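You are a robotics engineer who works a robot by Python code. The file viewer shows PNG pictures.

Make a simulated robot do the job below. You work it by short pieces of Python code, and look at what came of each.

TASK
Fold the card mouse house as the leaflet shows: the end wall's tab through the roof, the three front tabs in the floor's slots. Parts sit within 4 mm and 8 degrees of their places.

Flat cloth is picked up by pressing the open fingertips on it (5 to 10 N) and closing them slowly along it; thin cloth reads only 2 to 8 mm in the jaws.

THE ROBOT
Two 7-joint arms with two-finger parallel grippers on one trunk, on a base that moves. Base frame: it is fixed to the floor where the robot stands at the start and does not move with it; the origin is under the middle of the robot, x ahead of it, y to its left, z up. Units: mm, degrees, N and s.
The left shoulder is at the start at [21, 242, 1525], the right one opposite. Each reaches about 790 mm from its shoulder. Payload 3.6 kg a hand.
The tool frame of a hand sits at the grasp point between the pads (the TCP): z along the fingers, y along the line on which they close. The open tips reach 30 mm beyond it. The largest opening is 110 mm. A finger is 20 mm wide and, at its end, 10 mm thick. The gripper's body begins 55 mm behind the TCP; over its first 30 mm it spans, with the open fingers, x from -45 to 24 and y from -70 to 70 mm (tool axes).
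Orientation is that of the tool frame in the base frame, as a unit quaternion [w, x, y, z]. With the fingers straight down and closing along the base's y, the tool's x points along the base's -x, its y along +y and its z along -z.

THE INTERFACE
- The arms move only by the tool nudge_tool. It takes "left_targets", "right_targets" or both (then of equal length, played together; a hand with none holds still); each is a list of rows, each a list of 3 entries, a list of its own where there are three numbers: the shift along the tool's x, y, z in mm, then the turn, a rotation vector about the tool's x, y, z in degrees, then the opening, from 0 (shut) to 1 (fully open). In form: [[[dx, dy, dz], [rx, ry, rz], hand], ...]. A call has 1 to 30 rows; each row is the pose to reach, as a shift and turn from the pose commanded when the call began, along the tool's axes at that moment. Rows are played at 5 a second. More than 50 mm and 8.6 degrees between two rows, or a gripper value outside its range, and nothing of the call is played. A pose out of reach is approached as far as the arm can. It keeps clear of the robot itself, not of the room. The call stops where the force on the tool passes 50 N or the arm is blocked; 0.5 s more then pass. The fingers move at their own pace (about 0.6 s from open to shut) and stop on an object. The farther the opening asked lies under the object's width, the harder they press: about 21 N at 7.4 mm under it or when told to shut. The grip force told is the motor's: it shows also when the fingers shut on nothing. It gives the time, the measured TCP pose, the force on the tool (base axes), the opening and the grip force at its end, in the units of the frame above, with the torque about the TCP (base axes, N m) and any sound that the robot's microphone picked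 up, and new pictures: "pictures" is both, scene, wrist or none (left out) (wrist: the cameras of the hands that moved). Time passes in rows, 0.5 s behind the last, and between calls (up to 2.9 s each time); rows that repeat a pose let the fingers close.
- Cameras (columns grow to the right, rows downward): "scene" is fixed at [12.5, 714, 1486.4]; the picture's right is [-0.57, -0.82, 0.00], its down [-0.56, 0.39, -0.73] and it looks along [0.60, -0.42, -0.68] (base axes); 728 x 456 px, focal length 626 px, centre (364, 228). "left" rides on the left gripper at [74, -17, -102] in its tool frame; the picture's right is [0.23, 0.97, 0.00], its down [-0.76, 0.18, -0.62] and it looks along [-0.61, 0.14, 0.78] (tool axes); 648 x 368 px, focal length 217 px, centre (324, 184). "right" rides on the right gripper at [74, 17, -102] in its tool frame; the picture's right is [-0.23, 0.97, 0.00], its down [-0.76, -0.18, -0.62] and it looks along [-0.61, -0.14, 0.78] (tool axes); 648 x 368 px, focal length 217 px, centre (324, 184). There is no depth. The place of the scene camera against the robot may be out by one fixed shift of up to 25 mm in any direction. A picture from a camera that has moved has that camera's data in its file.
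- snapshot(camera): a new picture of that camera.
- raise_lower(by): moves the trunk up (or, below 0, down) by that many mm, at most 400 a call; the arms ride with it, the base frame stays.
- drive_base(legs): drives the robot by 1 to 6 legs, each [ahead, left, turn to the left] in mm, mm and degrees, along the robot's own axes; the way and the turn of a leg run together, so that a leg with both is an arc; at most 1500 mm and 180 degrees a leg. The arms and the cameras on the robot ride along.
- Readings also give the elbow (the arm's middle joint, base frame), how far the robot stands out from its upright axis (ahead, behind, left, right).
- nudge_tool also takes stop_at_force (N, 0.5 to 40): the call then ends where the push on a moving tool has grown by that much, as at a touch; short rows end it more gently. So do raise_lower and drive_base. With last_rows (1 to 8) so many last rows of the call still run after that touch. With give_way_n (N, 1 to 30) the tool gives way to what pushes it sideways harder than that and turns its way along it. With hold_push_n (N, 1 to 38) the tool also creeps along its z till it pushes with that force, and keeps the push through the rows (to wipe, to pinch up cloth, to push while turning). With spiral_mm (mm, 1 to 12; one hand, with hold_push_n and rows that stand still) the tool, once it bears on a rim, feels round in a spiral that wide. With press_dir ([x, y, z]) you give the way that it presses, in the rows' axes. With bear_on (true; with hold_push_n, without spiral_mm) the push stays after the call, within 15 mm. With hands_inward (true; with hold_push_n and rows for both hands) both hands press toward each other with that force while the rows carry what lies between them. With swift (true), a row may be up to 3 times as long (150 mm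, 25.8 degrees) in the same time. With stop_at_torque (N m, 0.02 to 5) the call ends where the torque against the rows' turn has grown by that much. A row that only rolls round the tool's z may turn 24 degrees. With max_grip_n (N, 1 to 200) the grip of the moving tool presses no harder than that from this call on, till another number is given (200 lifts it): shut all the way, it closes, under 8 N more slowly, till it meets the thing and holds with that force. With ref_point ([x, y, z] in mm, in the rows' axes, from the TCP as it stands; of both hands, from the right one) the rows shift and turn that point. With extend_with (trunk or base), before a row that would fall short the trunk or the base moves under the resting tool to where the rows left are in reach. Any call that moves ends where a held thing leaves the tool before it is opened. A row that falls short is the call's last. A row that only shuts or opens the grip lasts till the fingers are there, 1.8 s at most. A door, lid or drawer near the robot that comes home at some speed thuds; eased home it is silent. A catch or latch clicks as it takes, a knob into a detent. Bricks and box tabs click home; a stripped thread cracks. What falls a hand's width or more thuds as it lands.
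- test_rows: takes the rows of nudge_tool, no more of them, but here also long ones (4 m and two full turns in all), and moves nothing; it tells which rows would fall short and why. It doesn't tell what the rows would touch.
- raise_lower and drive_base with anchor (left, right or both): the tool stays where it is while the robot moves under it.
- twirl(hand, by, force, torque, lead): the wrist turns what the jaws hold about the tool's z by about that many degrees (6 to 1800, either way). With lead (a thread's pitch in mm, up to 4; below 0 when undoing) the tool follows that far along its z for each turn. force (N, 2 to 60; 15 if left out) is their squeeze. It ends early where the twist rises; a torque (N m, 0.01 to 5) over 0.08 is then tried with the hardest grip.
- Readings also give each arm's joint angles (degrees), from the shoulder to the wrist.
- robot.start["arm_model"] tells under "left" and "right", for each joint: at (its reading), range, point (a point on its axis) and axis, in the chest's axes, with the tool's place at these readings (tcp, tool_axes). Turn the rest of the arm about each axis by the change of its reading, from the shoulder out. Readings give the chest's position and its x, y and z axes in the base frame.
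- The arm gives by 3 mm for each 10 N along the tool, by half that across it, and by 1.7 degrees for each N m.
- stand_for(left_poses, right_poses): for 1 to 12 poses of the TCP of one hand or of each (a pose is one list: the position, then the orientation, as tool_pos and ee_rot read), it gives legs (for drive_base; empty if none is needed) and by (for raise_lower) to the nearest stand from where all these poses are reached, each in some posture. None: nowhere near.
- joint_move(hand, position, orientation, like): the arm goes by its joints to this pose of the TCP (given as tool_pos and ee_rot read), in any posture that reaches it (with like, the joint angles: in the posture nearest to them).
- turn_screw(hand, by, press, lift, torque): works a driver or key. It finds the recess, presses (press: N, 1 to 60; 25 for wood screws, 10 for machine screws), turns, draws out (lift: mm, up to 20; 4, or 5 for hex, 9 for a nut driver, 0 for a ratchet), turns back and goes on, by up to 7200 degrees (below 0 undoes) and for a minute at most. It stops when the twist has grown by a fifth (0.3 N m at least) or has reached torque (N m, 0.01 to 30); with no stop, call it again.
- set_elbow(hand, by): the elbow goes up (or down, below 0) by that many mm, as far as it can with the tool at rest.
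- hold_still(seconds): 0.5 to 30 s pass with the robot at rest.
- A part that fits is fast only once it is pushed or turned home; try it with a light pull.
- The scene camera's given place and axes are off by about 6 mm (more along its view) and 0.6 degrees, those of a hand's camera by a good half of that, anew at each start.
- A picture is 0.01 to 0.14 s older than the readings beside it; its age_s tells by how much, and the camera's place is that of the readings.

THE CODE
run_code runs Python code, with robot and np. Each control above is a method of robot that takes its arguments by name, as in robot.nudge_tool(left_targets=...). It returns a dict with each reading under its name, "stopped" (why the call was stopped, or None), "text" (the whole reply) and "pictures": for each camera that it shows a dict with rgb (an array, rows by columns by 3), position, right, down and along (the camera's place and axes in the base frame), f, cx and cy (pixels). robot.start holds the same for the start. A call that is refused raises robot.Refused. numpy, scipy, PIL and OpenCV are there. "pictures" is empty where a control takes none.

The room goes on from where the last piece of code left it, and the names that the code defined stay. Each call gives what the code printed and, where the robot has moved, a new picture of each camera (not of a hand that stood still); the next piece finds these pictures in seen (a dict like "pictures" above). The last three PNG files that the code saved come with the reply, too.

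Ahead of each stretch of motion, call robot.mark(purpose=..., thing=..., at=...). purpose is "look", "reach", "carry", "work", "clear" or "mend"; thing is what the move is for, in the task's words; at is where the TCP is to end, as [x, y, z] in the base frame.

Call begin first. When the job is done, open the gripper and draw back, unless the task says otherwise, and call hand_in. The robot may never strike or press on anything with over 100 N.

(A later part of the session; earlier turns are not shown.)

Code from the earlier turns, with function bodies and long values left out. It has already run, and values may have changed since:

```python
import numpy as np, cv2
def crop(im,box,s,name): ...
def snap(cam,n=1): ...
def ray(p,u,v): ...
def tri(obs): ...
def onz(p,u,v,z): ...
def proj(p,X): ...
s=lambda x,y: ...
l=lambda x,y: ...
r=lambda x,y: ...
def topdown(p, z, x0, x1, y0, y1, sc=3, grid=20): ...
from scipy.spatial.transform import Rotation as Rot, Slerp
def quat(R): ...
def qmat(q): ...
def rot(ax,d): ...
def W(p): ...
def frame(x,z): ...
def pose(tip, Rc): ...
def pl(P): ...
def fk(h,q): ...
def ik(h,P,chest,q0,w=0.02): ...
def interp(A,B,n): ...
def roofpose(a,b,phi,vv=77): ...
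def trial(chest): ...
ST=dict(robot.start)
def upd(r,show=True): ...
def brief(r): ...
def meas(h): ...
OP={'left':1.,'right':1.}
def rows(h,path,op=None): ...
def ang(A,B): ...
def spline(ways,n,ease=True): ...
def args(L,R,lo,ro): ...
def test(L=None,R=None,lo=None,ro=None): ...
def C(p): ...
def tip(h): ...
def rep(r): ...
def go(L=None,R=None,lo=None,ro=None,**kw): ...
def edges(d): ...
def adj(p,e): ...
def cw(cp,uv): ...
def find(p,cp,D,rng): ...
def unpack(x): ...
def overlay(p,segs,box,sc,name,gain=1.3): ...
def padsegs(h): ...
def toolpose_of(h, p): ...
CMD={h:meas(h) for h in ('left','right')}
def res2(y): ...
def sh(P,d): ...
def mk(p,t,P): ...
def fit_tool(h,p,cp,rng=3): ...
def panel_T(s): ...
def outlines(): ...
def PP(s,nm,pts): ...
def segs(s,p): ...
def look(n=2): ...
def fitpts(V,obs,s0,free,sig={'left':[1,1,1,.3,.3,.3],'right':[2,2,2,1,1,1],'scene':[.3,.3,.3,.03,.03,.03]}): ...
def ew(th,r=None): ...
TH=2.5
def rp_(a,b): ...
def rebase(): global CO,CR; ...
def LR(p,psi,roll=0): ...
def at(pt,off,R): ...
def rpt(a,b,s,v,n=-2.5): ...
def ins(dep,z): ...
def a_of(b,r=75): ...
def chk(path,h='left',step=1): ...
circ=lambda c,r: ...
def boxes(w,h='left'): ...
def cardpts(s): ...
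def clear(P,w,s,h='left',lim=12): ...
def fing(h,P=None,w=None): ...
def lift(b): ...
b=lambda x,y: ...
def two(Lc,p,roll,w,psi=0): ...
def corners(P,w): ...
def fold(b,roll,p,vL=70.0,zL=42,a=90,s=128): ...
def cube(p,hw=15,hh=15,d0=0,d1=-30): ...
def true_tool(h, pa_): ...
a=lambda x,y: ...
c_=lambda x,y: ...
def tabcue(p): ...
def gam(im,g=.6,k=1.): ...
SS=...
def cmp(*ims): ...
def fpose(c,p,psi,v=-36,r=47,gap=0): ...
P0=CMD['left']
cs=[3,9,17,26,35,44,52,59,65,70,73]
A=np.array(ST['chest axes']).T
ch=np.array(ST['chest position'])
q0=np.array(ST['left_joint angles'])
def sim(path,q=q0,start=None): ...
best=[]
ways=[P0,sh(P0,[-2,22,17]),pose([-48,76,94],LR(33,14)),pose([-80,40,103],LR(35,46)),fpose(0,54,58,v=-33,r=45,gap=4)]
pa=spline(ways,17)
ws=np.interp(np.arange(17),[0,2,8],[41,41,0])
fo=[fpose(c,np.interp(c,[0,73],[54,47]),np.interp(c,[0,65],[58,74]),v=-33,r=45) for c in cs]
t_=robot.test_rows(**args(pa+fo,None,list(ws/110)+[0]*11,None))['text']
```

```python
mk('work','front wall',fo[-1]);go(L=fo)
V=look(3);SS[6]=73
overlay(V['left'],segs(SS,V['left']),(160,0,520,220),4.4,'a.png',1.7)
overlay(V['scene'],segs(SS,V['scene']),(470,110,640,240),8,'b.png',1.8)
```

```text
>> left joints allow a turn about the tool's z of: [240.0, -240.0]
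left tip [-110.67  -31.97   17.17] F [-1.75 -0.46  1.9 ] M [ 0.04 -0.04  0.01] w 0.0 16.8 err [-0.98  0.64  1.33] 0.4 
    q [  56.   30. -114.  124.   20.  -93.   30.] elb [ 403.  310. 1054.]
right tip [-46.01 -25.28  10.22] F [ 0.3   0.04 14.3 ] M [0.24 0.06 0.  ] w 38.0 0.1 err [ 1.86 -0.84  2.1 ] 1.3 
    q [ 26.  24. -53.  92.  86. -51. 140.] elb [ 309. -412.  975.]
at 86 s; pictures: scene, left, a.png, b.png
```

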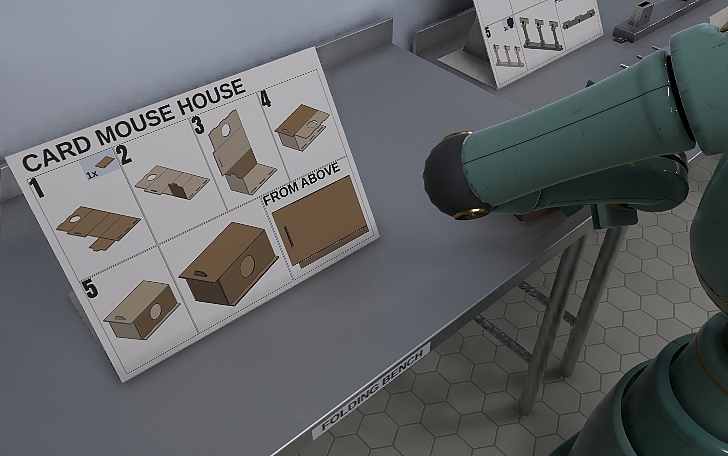

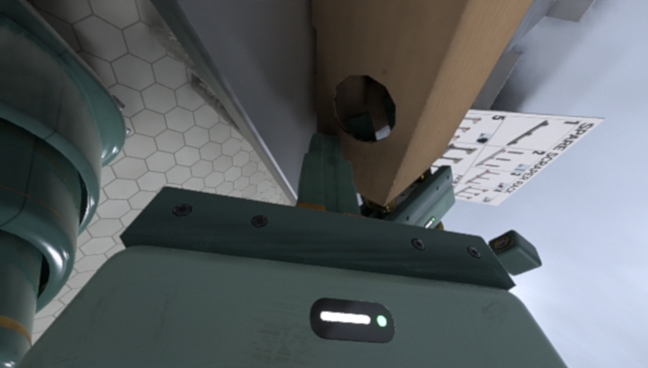

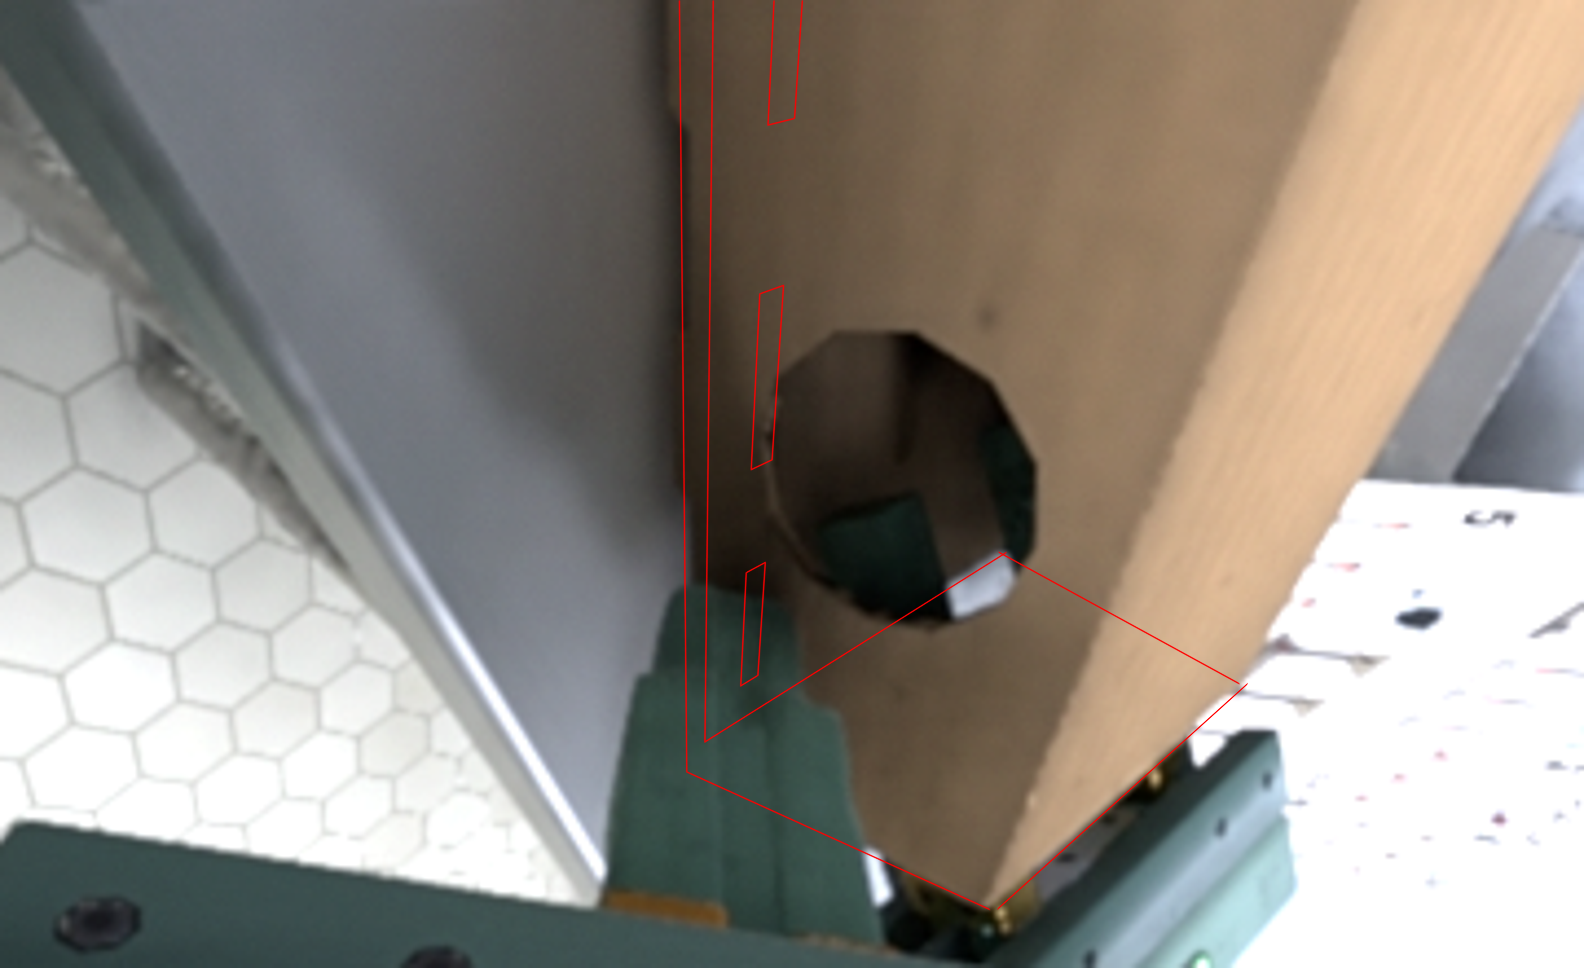

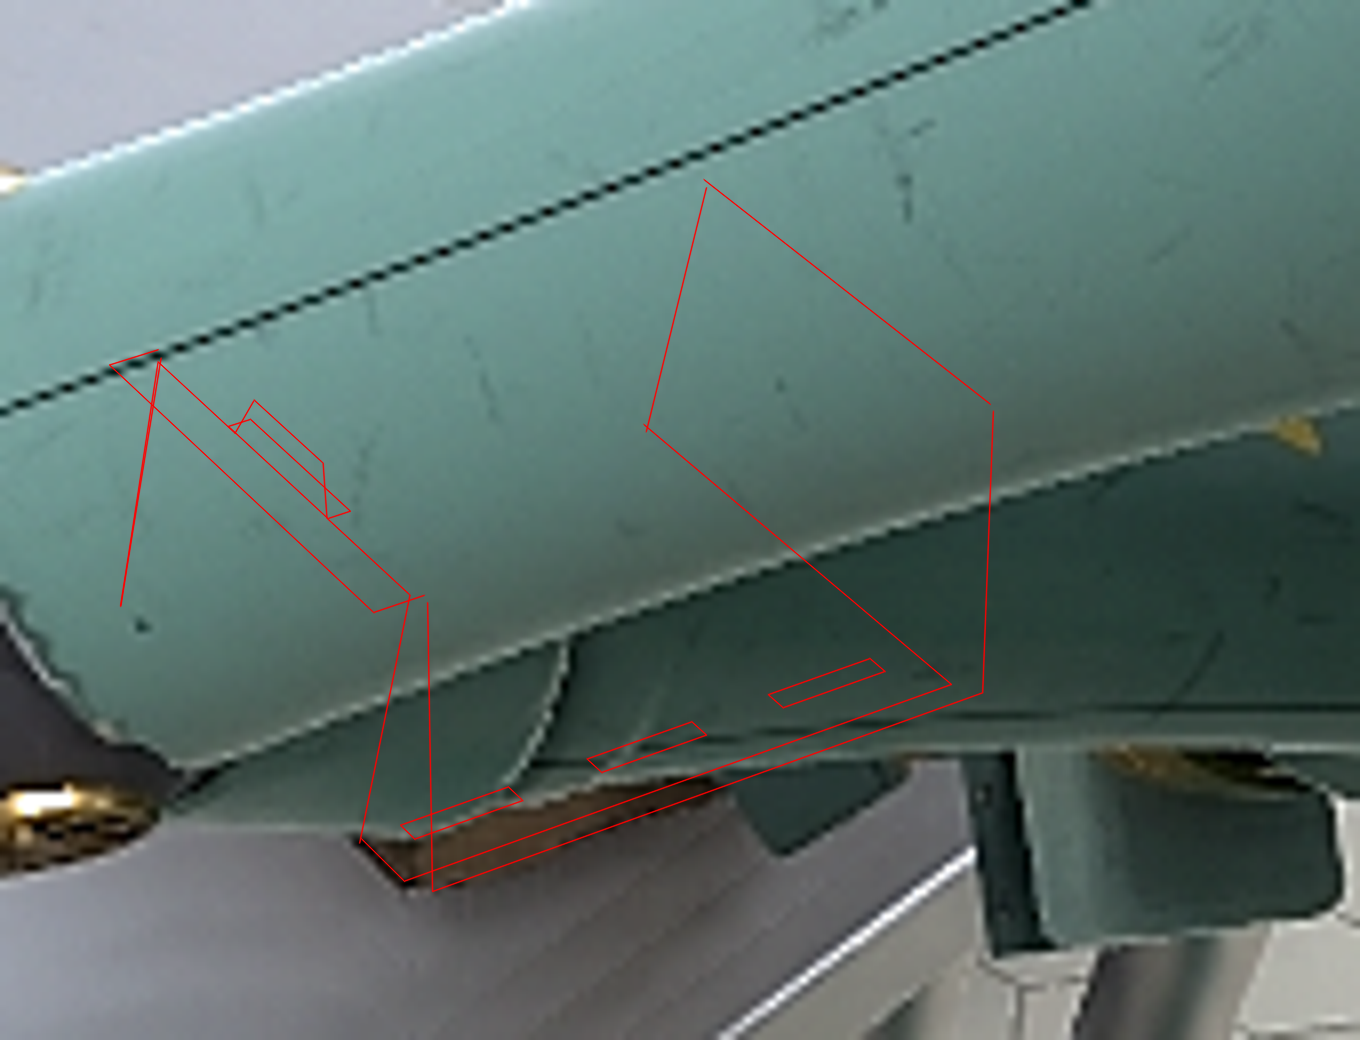

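```python
import inspect
print(SS,CMD,OP)
print(tip('left'),tip('right'))
V=look(2)
from PIL import Image
for k,n in zip(('scene','left','right'),('a','b','c')):
    im=Image.fromarray(np.uint8(np.clip(V[k]['rgb'],0,255)));im.resize((im.width*2,im.height*2),Image.LANCZOS).save(n+'.png')
```

```text
[ 0.   0.   0.  89.4 90.  90.  73. ] {'left': (array([452.77, -17.77, 837.67]), array([[ 0.41,  0.67,  0.62],
       [ 0.91, -0.3 , -0.28],
       [ 0.  ,  0.68, -0.73]])), 'right': (array([530.58, -51.8 , 824.8 ]), array([[ 0.07,  0.99,  0.1 ],
       [ 0.57, -0.13,  0.81],
       [ 0.82, -0.  , -0.57]]))} {'left': 0.0, 'right': 0.33}
[-110.67  -31.97   17.17] [-46.01 -25.28  10.22]
at 86 s; pictures: a.png, b.png, c.png
```

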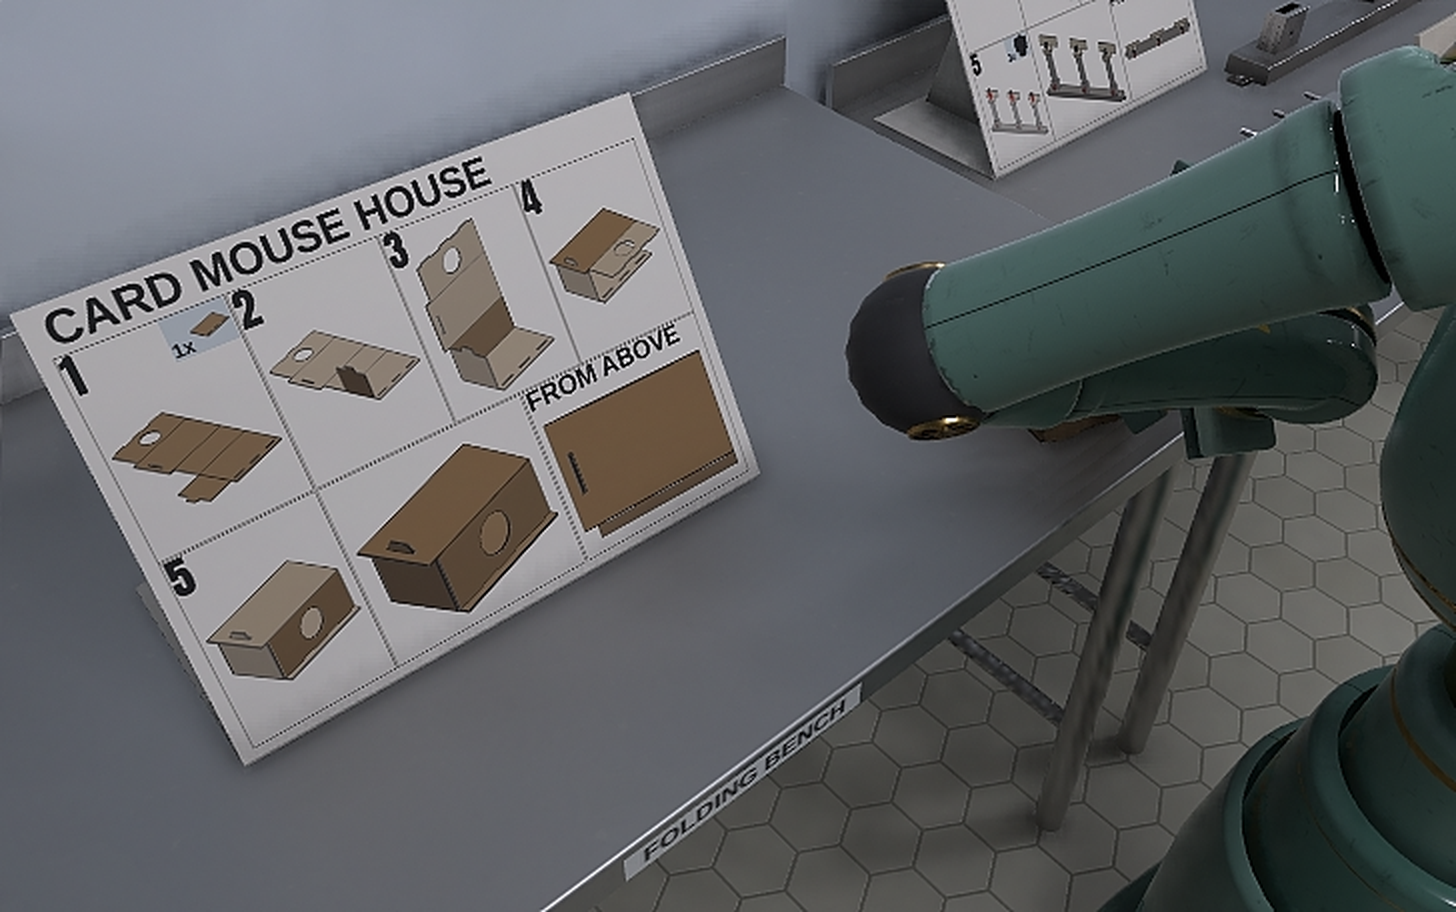

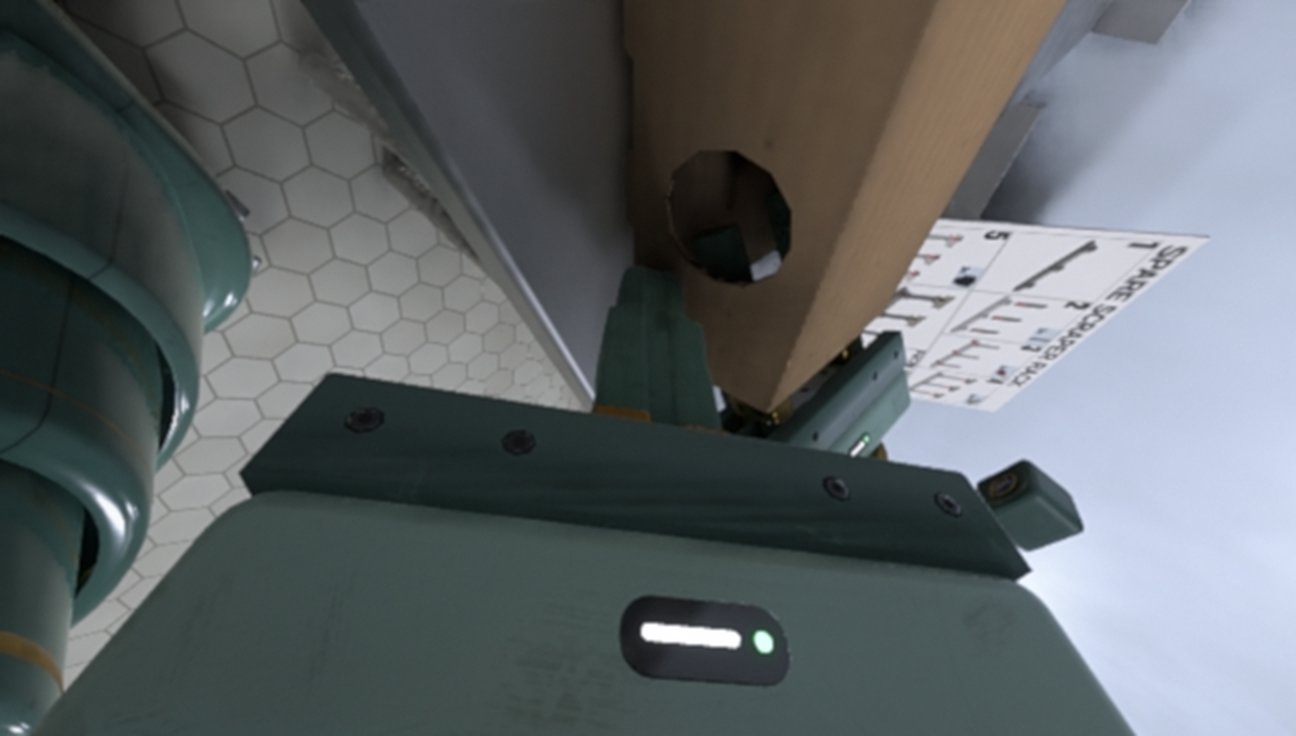

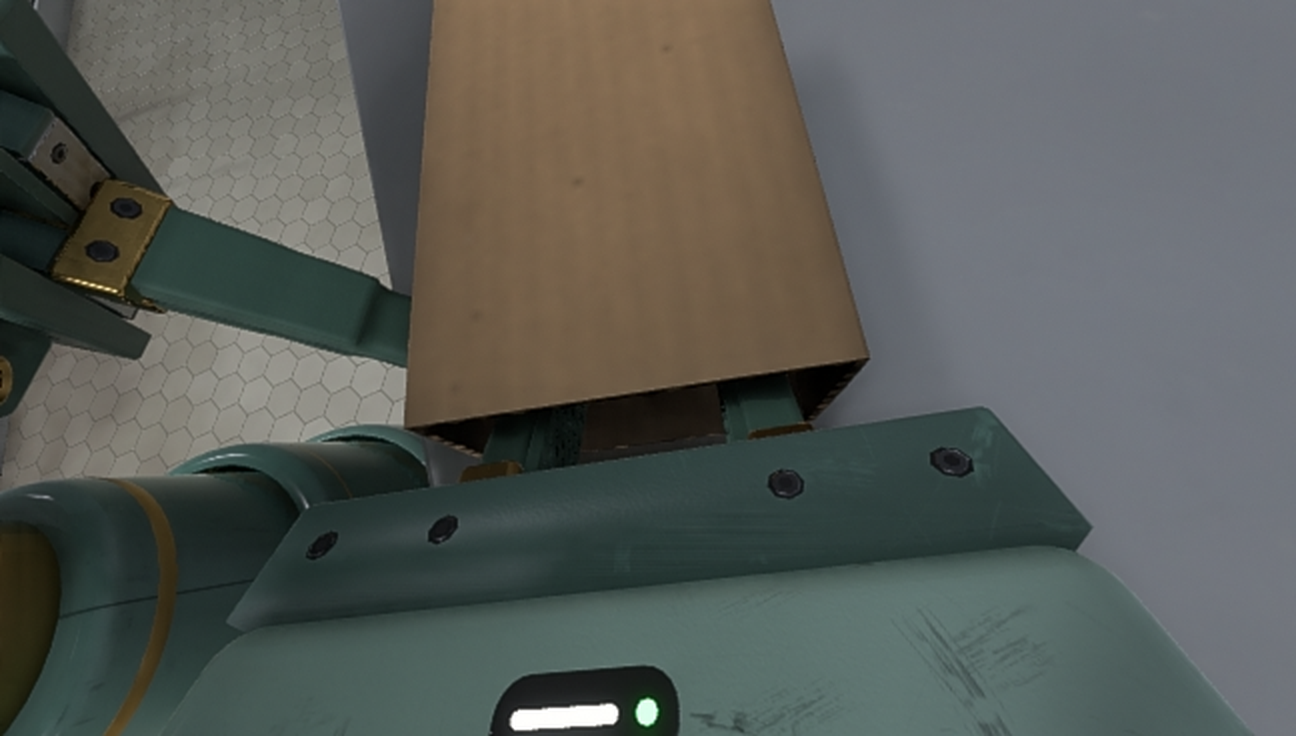

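```python
path=[fpose(c,47,74,v=-33,r=45) for c in np.arange(74.5,84.1,1.5)]
for P in path: print(np.round(C(P[0]+30*P[1][:,2]),1))
print(test(path,None,0,None))
mk('work','front wall tabs into the floor slots',fpose(91,47,74,v=-33,r=45))
r=go(L=path,lo=0,stop_at_force=5)
print(tip('left'),tip('right'))
V=look(2)
SS[6]=83
overlay(V['left'],segs(SS,V['left']),(230,0,560,220),4,'a.png',1.6)
overlay(V['right'],segs(SS,V['right']),(150,0,480,240),4,'b.png',1.2)
```

```text
[-108.7  -32.5   15.3]
[-107.6  -32.5   14.8]
[-106.5  -32.5   14.4]
[-105.4  -32.5   14.1]
[-104.2  -32.5   13.7]
[-103.1  -32.5   13.4]
[-101.9  -32.5   13.1]
every row is in reach
None
STOPPED stopped in row 5 (left hand): the force on the tool changed by as much as was asked; the commanded pose now lies on the row's line, as far along as the tool got
>> left joints allow a turn about the tool's z of: [240.0, -240.0]
>> stopped in row 5 (left hand): the force on the tool changed by as much as was asked; the commanded pose now lies on the row's line, as far along as the tool got
left tip [-109.23  -30.89   16.73] F [-1.67  1.07  1.5 ] M [ 0.   -0.01  0.02] w 0.0 16.7 err [0. 0. 0.] 0.0 
    q [  56.   30. -113.  124.   20.  -93.   30.] elb [ 403.  310. 1054.]
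right tip [-45.92 -25.17  10.22] F [-0.2  -0.03 14.8 ] M [0.3  0.1  0.02] w 38.0 0.0 err [ 1.95 -0.72  2.1 ] 1.3 
    q [ 26.  24. -53.  92.  86. -51. 140.] elb [ 309. -412.  975.]
[-109.23  -30.89   16.73] [-45.92 -25.17  10.22]
at 88 s; pictures: scene, a.png, b.png
```

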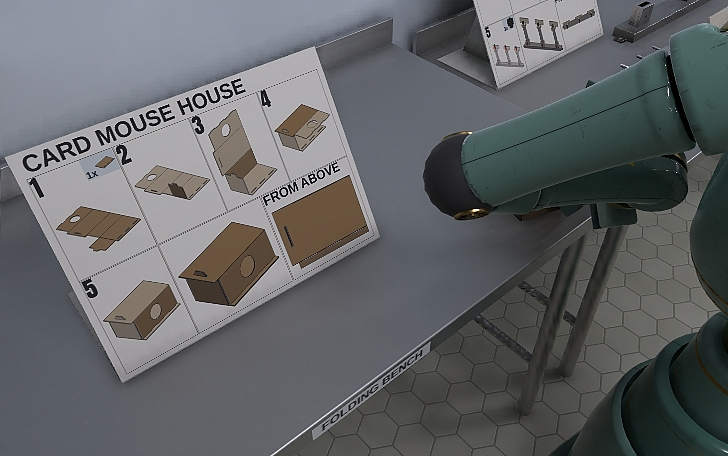

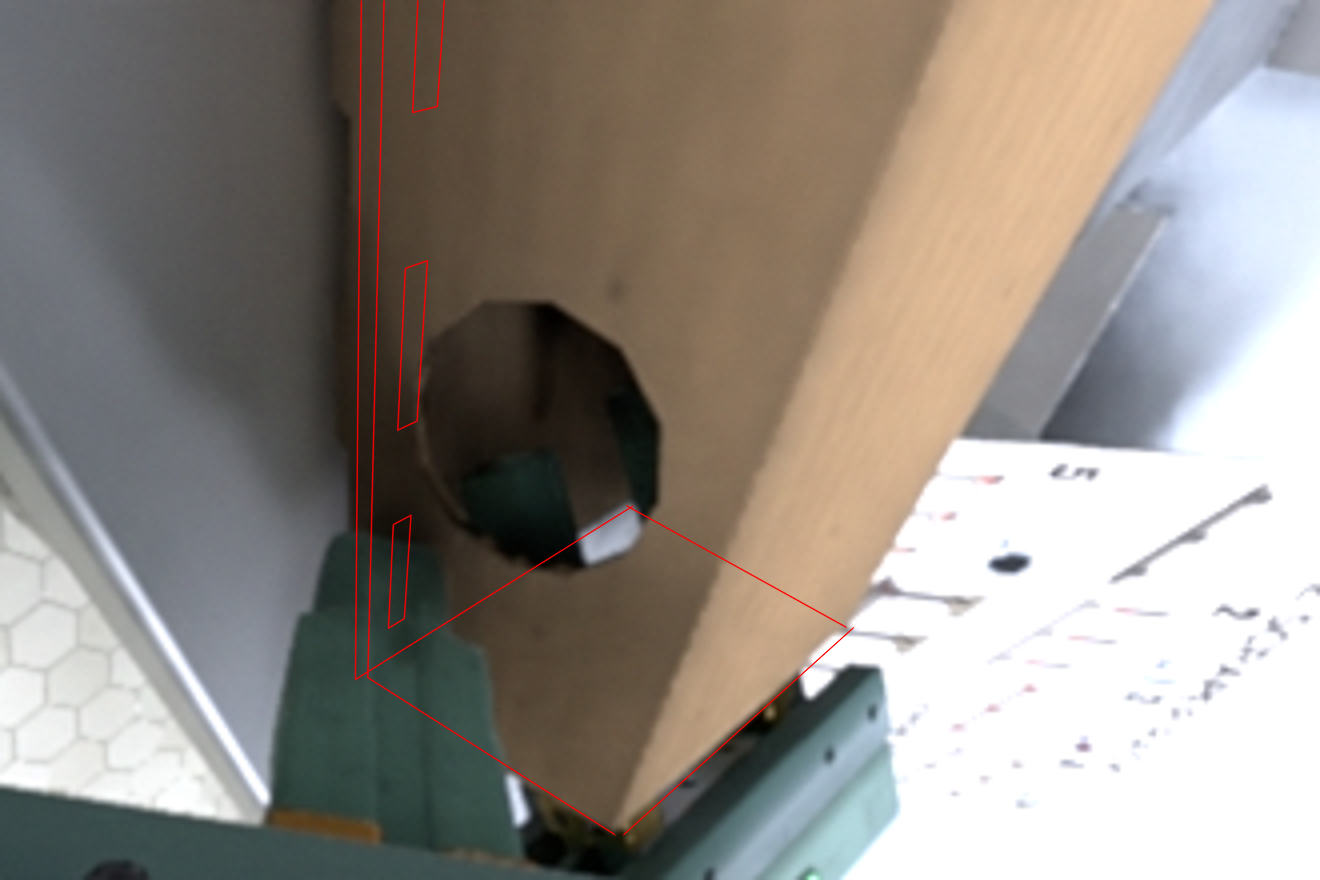

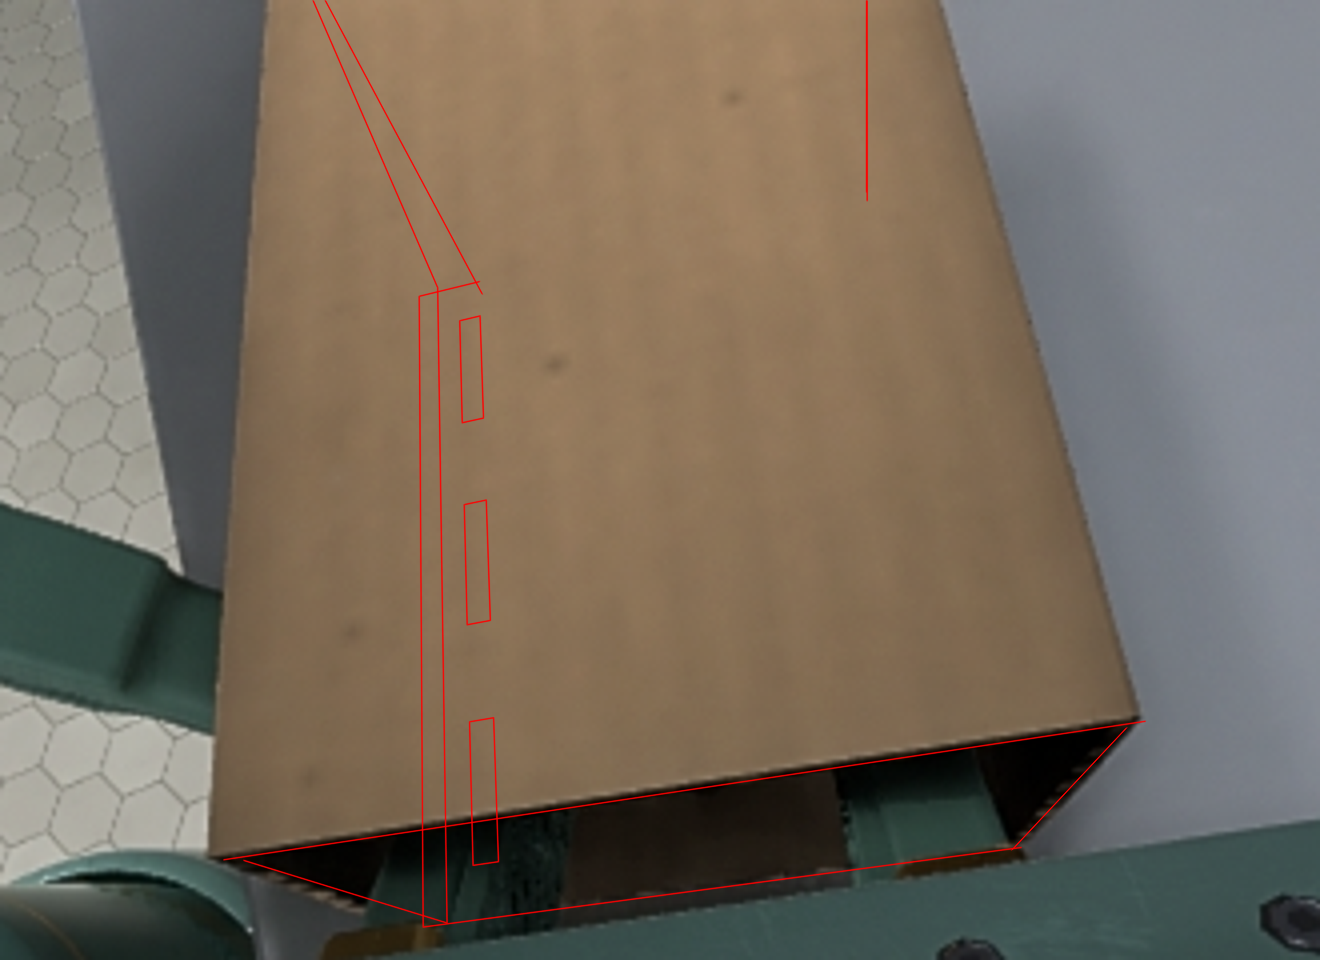

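```python
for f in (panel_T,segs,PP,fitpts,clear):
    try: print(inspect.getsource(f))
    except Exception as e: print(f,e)
print(TH)
for n in dir():
    pass
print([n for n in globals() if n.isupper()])
V=look(6)
SS[6]=78.5
overlay(V['left'],segs(SS,V['left']),(280,0,400,140),7,'a.png',2.2)
overlay(V['left'],[],(280,0,400,140),7,'b.png',2.5)
overlay(V['right'],segs(SS,V['right']),(190,190,290,250),10,'c.png',2.2)
```

```text
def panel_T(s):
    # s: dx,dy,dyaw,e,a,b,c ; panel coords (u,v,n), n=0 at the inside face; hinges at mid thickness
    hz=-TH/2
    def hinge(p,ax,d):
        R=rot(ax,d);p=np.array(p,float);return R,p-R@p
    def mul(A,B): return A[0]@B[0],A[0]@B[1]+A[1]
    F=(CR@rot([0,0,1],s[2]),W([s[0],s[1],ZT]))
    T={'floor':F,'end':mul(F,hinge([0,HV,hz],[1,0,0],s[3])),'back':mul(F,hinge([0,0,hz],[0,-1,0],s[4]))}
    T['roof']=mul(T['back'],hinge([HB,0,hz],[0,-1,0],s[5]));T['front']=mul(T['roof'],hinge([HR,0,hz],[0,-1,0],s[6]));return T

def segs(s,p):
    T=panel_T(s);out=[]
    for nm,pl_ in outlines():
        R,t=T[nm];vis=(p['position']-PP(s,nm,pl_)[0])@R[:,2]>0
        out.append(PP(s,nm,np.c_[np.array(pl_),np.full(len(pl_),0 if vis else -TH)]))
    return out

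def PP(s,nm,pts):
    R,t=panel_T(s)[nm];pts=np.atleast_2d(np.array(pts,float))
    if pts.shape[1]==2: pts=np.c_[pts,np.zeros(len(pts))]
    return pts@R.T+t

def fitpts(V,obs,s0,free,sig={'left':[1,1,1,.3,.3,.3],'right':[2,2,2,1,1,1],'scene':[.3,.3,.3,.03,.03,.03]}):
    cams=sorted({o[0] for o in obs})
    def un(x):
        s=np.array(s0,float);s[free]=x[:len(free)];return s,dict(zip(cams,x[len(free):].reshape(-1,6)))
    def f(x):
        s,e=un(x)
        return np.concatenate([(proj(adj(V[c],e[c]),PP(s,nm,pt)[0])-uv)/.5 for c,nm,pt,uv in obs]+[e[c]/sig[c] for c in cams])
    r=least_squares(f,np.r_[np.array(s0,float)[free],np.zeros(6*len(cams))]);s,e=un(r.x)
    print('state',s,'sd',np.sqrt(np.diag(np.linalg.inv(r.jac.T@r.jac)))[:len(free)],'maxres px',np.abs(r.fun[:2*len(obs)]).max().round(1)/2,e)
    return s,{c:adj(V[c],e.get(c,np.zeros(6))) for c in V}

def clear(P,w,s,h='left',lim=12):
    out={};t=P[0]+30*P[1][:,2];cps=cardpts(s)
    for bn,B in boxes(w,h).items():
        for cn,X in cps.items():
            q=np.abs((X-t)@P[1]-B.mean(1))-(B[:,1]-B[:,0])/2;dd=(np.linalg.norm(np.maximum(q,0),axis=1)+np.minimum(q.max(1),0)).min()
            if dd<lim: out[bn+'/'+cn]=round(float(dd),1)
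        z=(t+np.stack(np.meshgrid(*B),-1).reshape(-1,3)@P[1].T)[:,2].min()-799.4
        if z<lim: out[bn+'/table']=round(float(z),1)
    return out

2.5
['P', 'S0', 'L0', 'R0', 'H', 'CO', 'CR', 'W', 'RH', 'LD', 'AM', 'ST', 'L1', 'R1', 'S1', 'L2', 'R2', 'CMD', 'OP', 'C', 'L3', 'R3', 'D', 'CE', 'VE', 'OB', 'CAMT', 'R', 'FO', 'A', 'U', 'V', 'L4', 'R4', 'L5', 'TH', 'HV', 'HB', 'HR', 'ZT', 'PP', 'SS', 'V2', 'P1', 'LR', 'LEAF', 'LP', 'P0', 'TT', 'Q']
at 88 s; pictures: a.png, b.png, c.png
```

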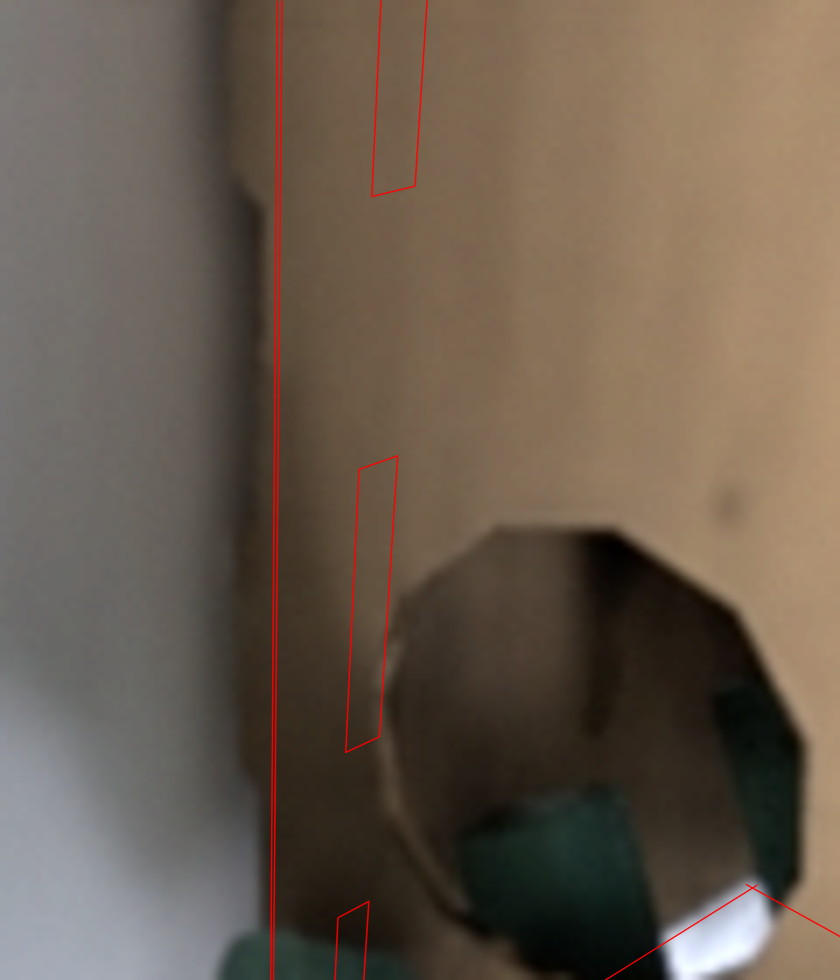

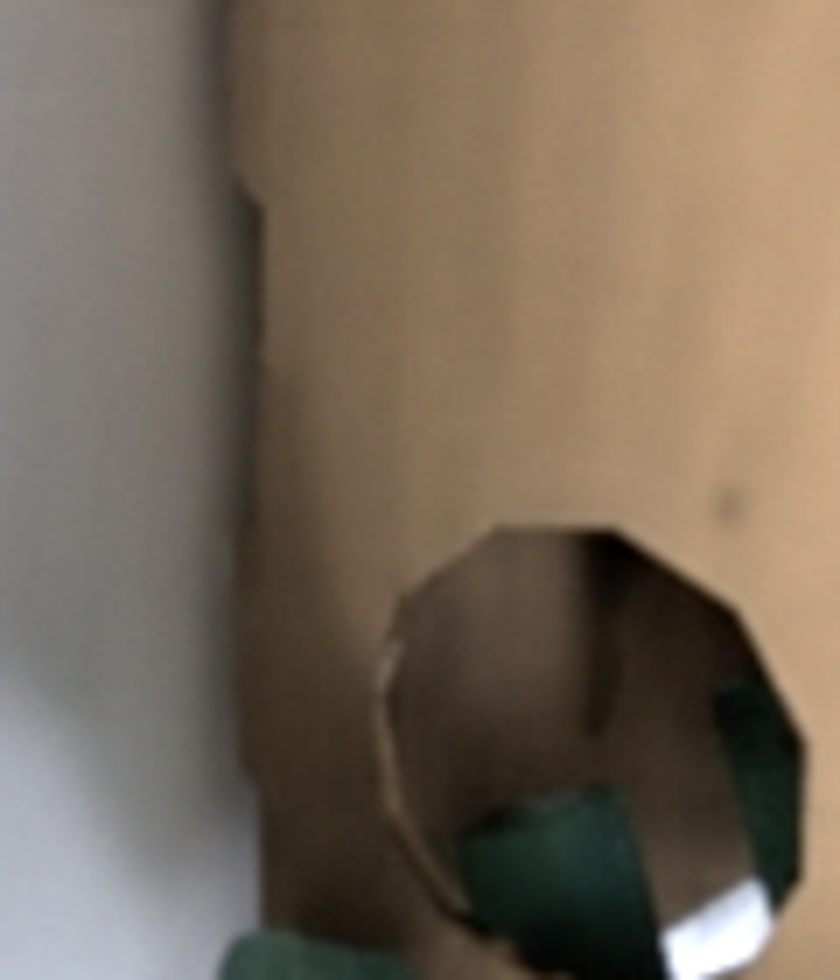

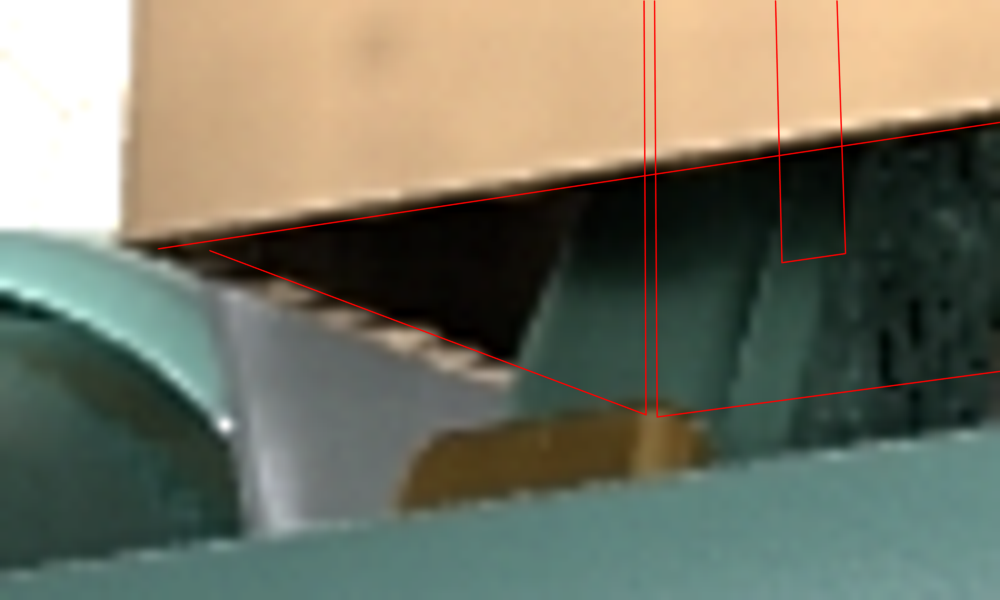

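```python
P0=CMD['left']
path=[sh(P0,d) for d in ([1,0,1.3],[1.8,0,2.6],[2.6,0,3.8],[3.6,0,4.6],[5,0,5],[6.5,0,5.2],[8,0,5.2])]
r=go(L=path,lo=0,stop_at_force=6)
print(tip('left'),tip('right'))
Vp=V
V=look(4)
SS[6]=83
overlay(V['left'],segs(SS,V['left']),(230,0,560,220),4,'a.png',1.8)
overlay(V['right'],segs(SS,V['right']),(190,190,290,250),10,'c.png',2.2)
```

```text
>> left joints allow a turn about the tool's z of: [240.0, -240.0]
left tip [-102.53  -31.06   20.83] F [-3.25  0.84 -2.3 ] M [-0.    0.14  0.04] w 0.0 16.1 err [-1.2  -0.22 -1.  ] 0.3 
    q [  57.   30. -113.  124.   21.  -92.   29.] elb [ 406.  307. 1055.]
right tip [-45.94 -25.07  10.22] F [ 0.23 -0.17 13.6 ] M [ 0.26  0.05 -0.02] w 38.0 0.1 err [ 1.93 -0.62  2.1 ] 1.3 
    q [ 26.  24. -53.  92.  86. -51. 140.] elb [ 309. -412.  975.]
[-102.53  -31.06   20.83] [-45.94 -25.07  10.22]
at 90 s; pictures: scene, left, a.png, c.png
```

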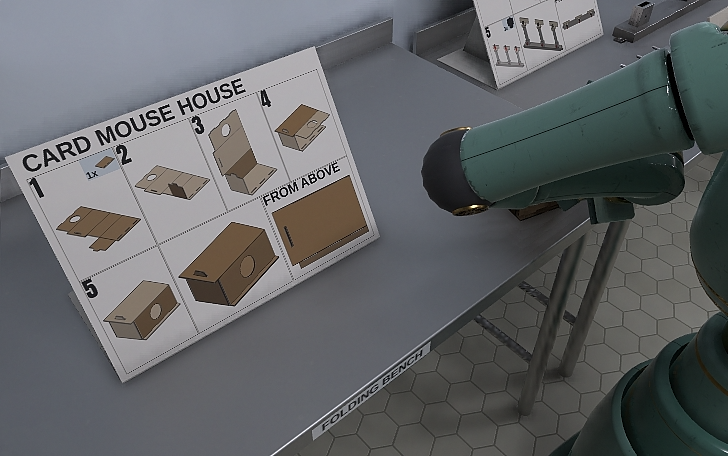

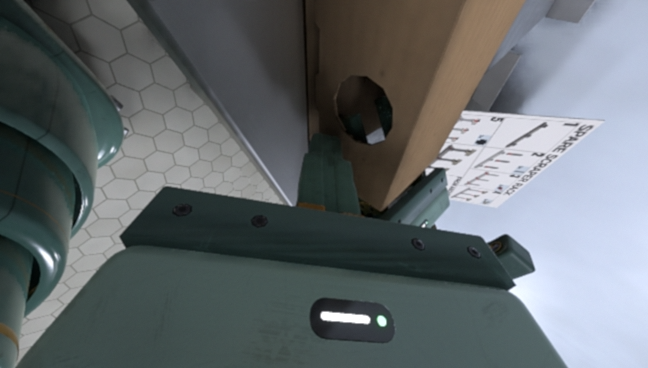

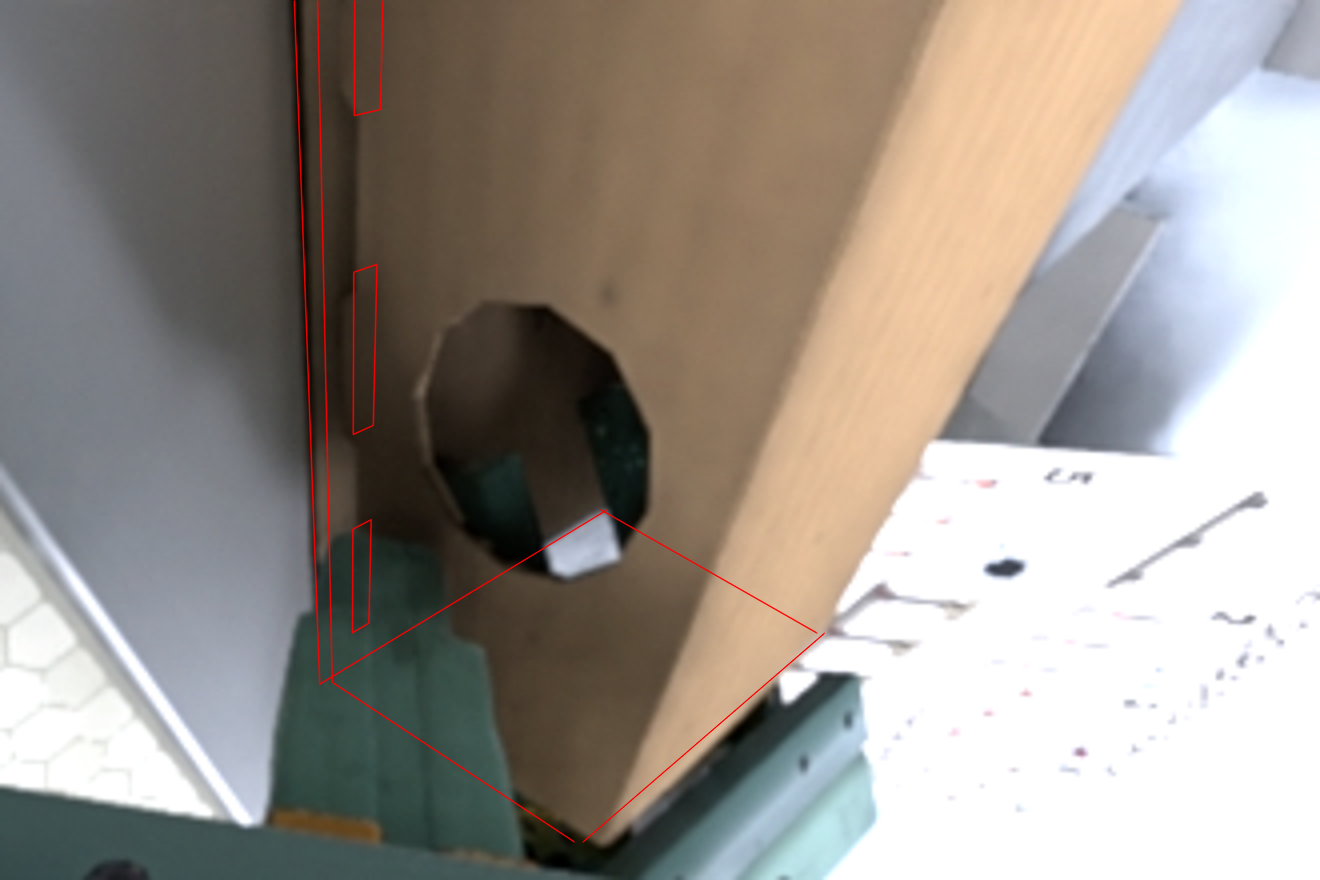

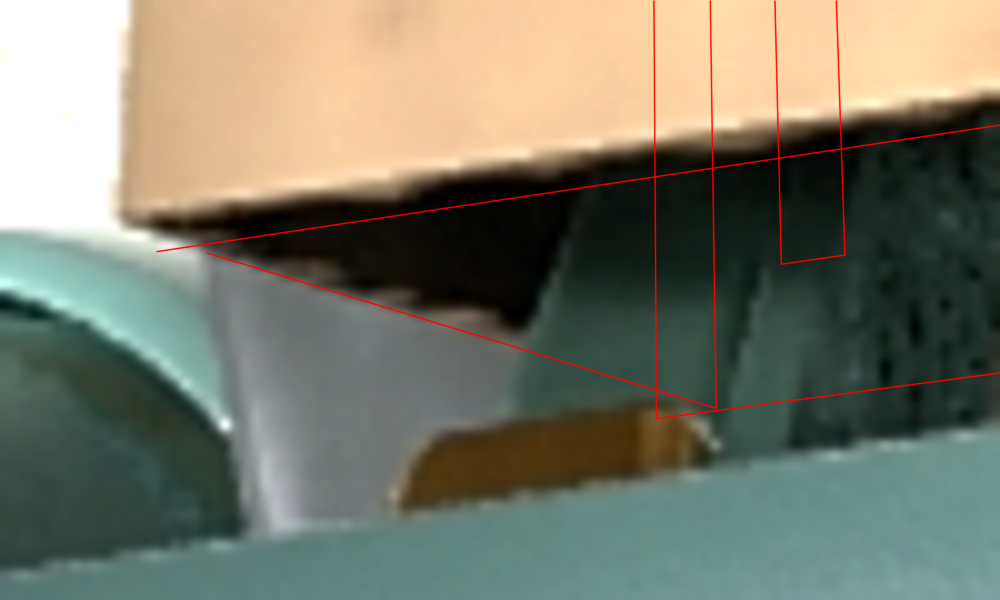

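```python
print(outlines())
V=look(8)
def ov(V,s,name='a.png'):
    sg=segs(s,V['left'])
    L=[o for o in outlines() if o[0]=='front'][0][1];e=max(p[0] for p in L)
    for v in (-47,0,47): sg.append(PP(s,'front',[(e,v-13,-TH),(e+2.5,v-11,-TH),(e+2.5,v+11,-TH),(e,v+13,-TH)]))
    overlay(V['left'],sg,(280,0,400,140),7,name,2.6)
ov(V,[0,0,0,89.4,90,88,88.5])
overlay(V['left'],[],(280,0,400,140),7,'b.png',3.0)
overlay(V['right'],segs([0,0,0,89.4,90,88,88.5],V['right']),(190,190,290,250),10,'c.png',2.2)
```

```text
[('floor', [(0, -70.1), (np.float64(-101.39952740048584), -70.1), (np.float64(-101.39952740048584), 70.1), (np.float64(-86.94425646946378), 70.1)]), ('end', [(np.float64(-86.94425646946378), 69.0), (np.float64(-86.94425646946378), np.float64(133.42939290584138)), (np.float64(-59.84708888229736), np.float64(133.42939290584138)), (np.float64(-55.84928502107963), np.float64(144.35500951502)), (np.float64(-32.68655440612504), np.float64(144.35500951502)), (np.float64(-28.66572590157639), np.float64(133.42939290584138)), (np.float64(-1.4974710302090954), np.float64(133.42939290584138)), (np.float64(-1.4974710302090954), 69.0)]), ('back', [(0, 70.1), (65.0, 70.1)]), ('back', [(65.0, -70.1), (0, -70.1)]), ('roof', [(65.0, 70.1), (65.0, np.float64(82.1173077735168)), (155.0, np.float64(82.1173077735168)), (155.0, 70.1)]), ('roof', [(155.0, -70.1), (65.0, -70.1)]), ('roof', [(np.float64(93.11491448266551), np.float64(67.10643266322285)), (np.float64(126.85319135721434), np.float64(67.10643266322285)), (np.float64(126.85319135721434), np.float64(72.484796737618)), (np.float64(93.11491448266551), np.float64(72.484796737618)), (np.float64(93.11491448266551), np.float64(67.10643266322285))]), ('front', [(155.0, 70.1), (np.float64(218.0343416311981), 70.1), (np.float64(218.0343416311981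), -70.1), (155.0, -70.1)]), ('floor', [(np.float64(-87.1275485602199), -60.5), (np.float64(-87.1275485602199), -33.5), (np.float64(-91.87795098554079), -33.5), (np.float64(-91.87795098554079), -60.5), (np.float64(-87.1275485602199), -60.5)]), ('floor', [(np.float64(-87.1275485602199), -13.5), (np.float64(-87.1275485602199), 13.5), (np.float64(-91.87795098554079), 13.5), (np.float64(-91.87795098554079), -13.5), (np.float64(-87.1275485602199), -13.5)]), ('floor', [(np.float64(-87.1275485602199), 33.5), (np.float64(-87.1275485602199), 60.5), (np.float64(-91.87795098554079), 60.5), (np.float64(-91.87795098554079), 33.5), (np.float64(-87.1275485602199), 33.5)])]
at 90 s; pictures: a.png, b.png, c.png
```

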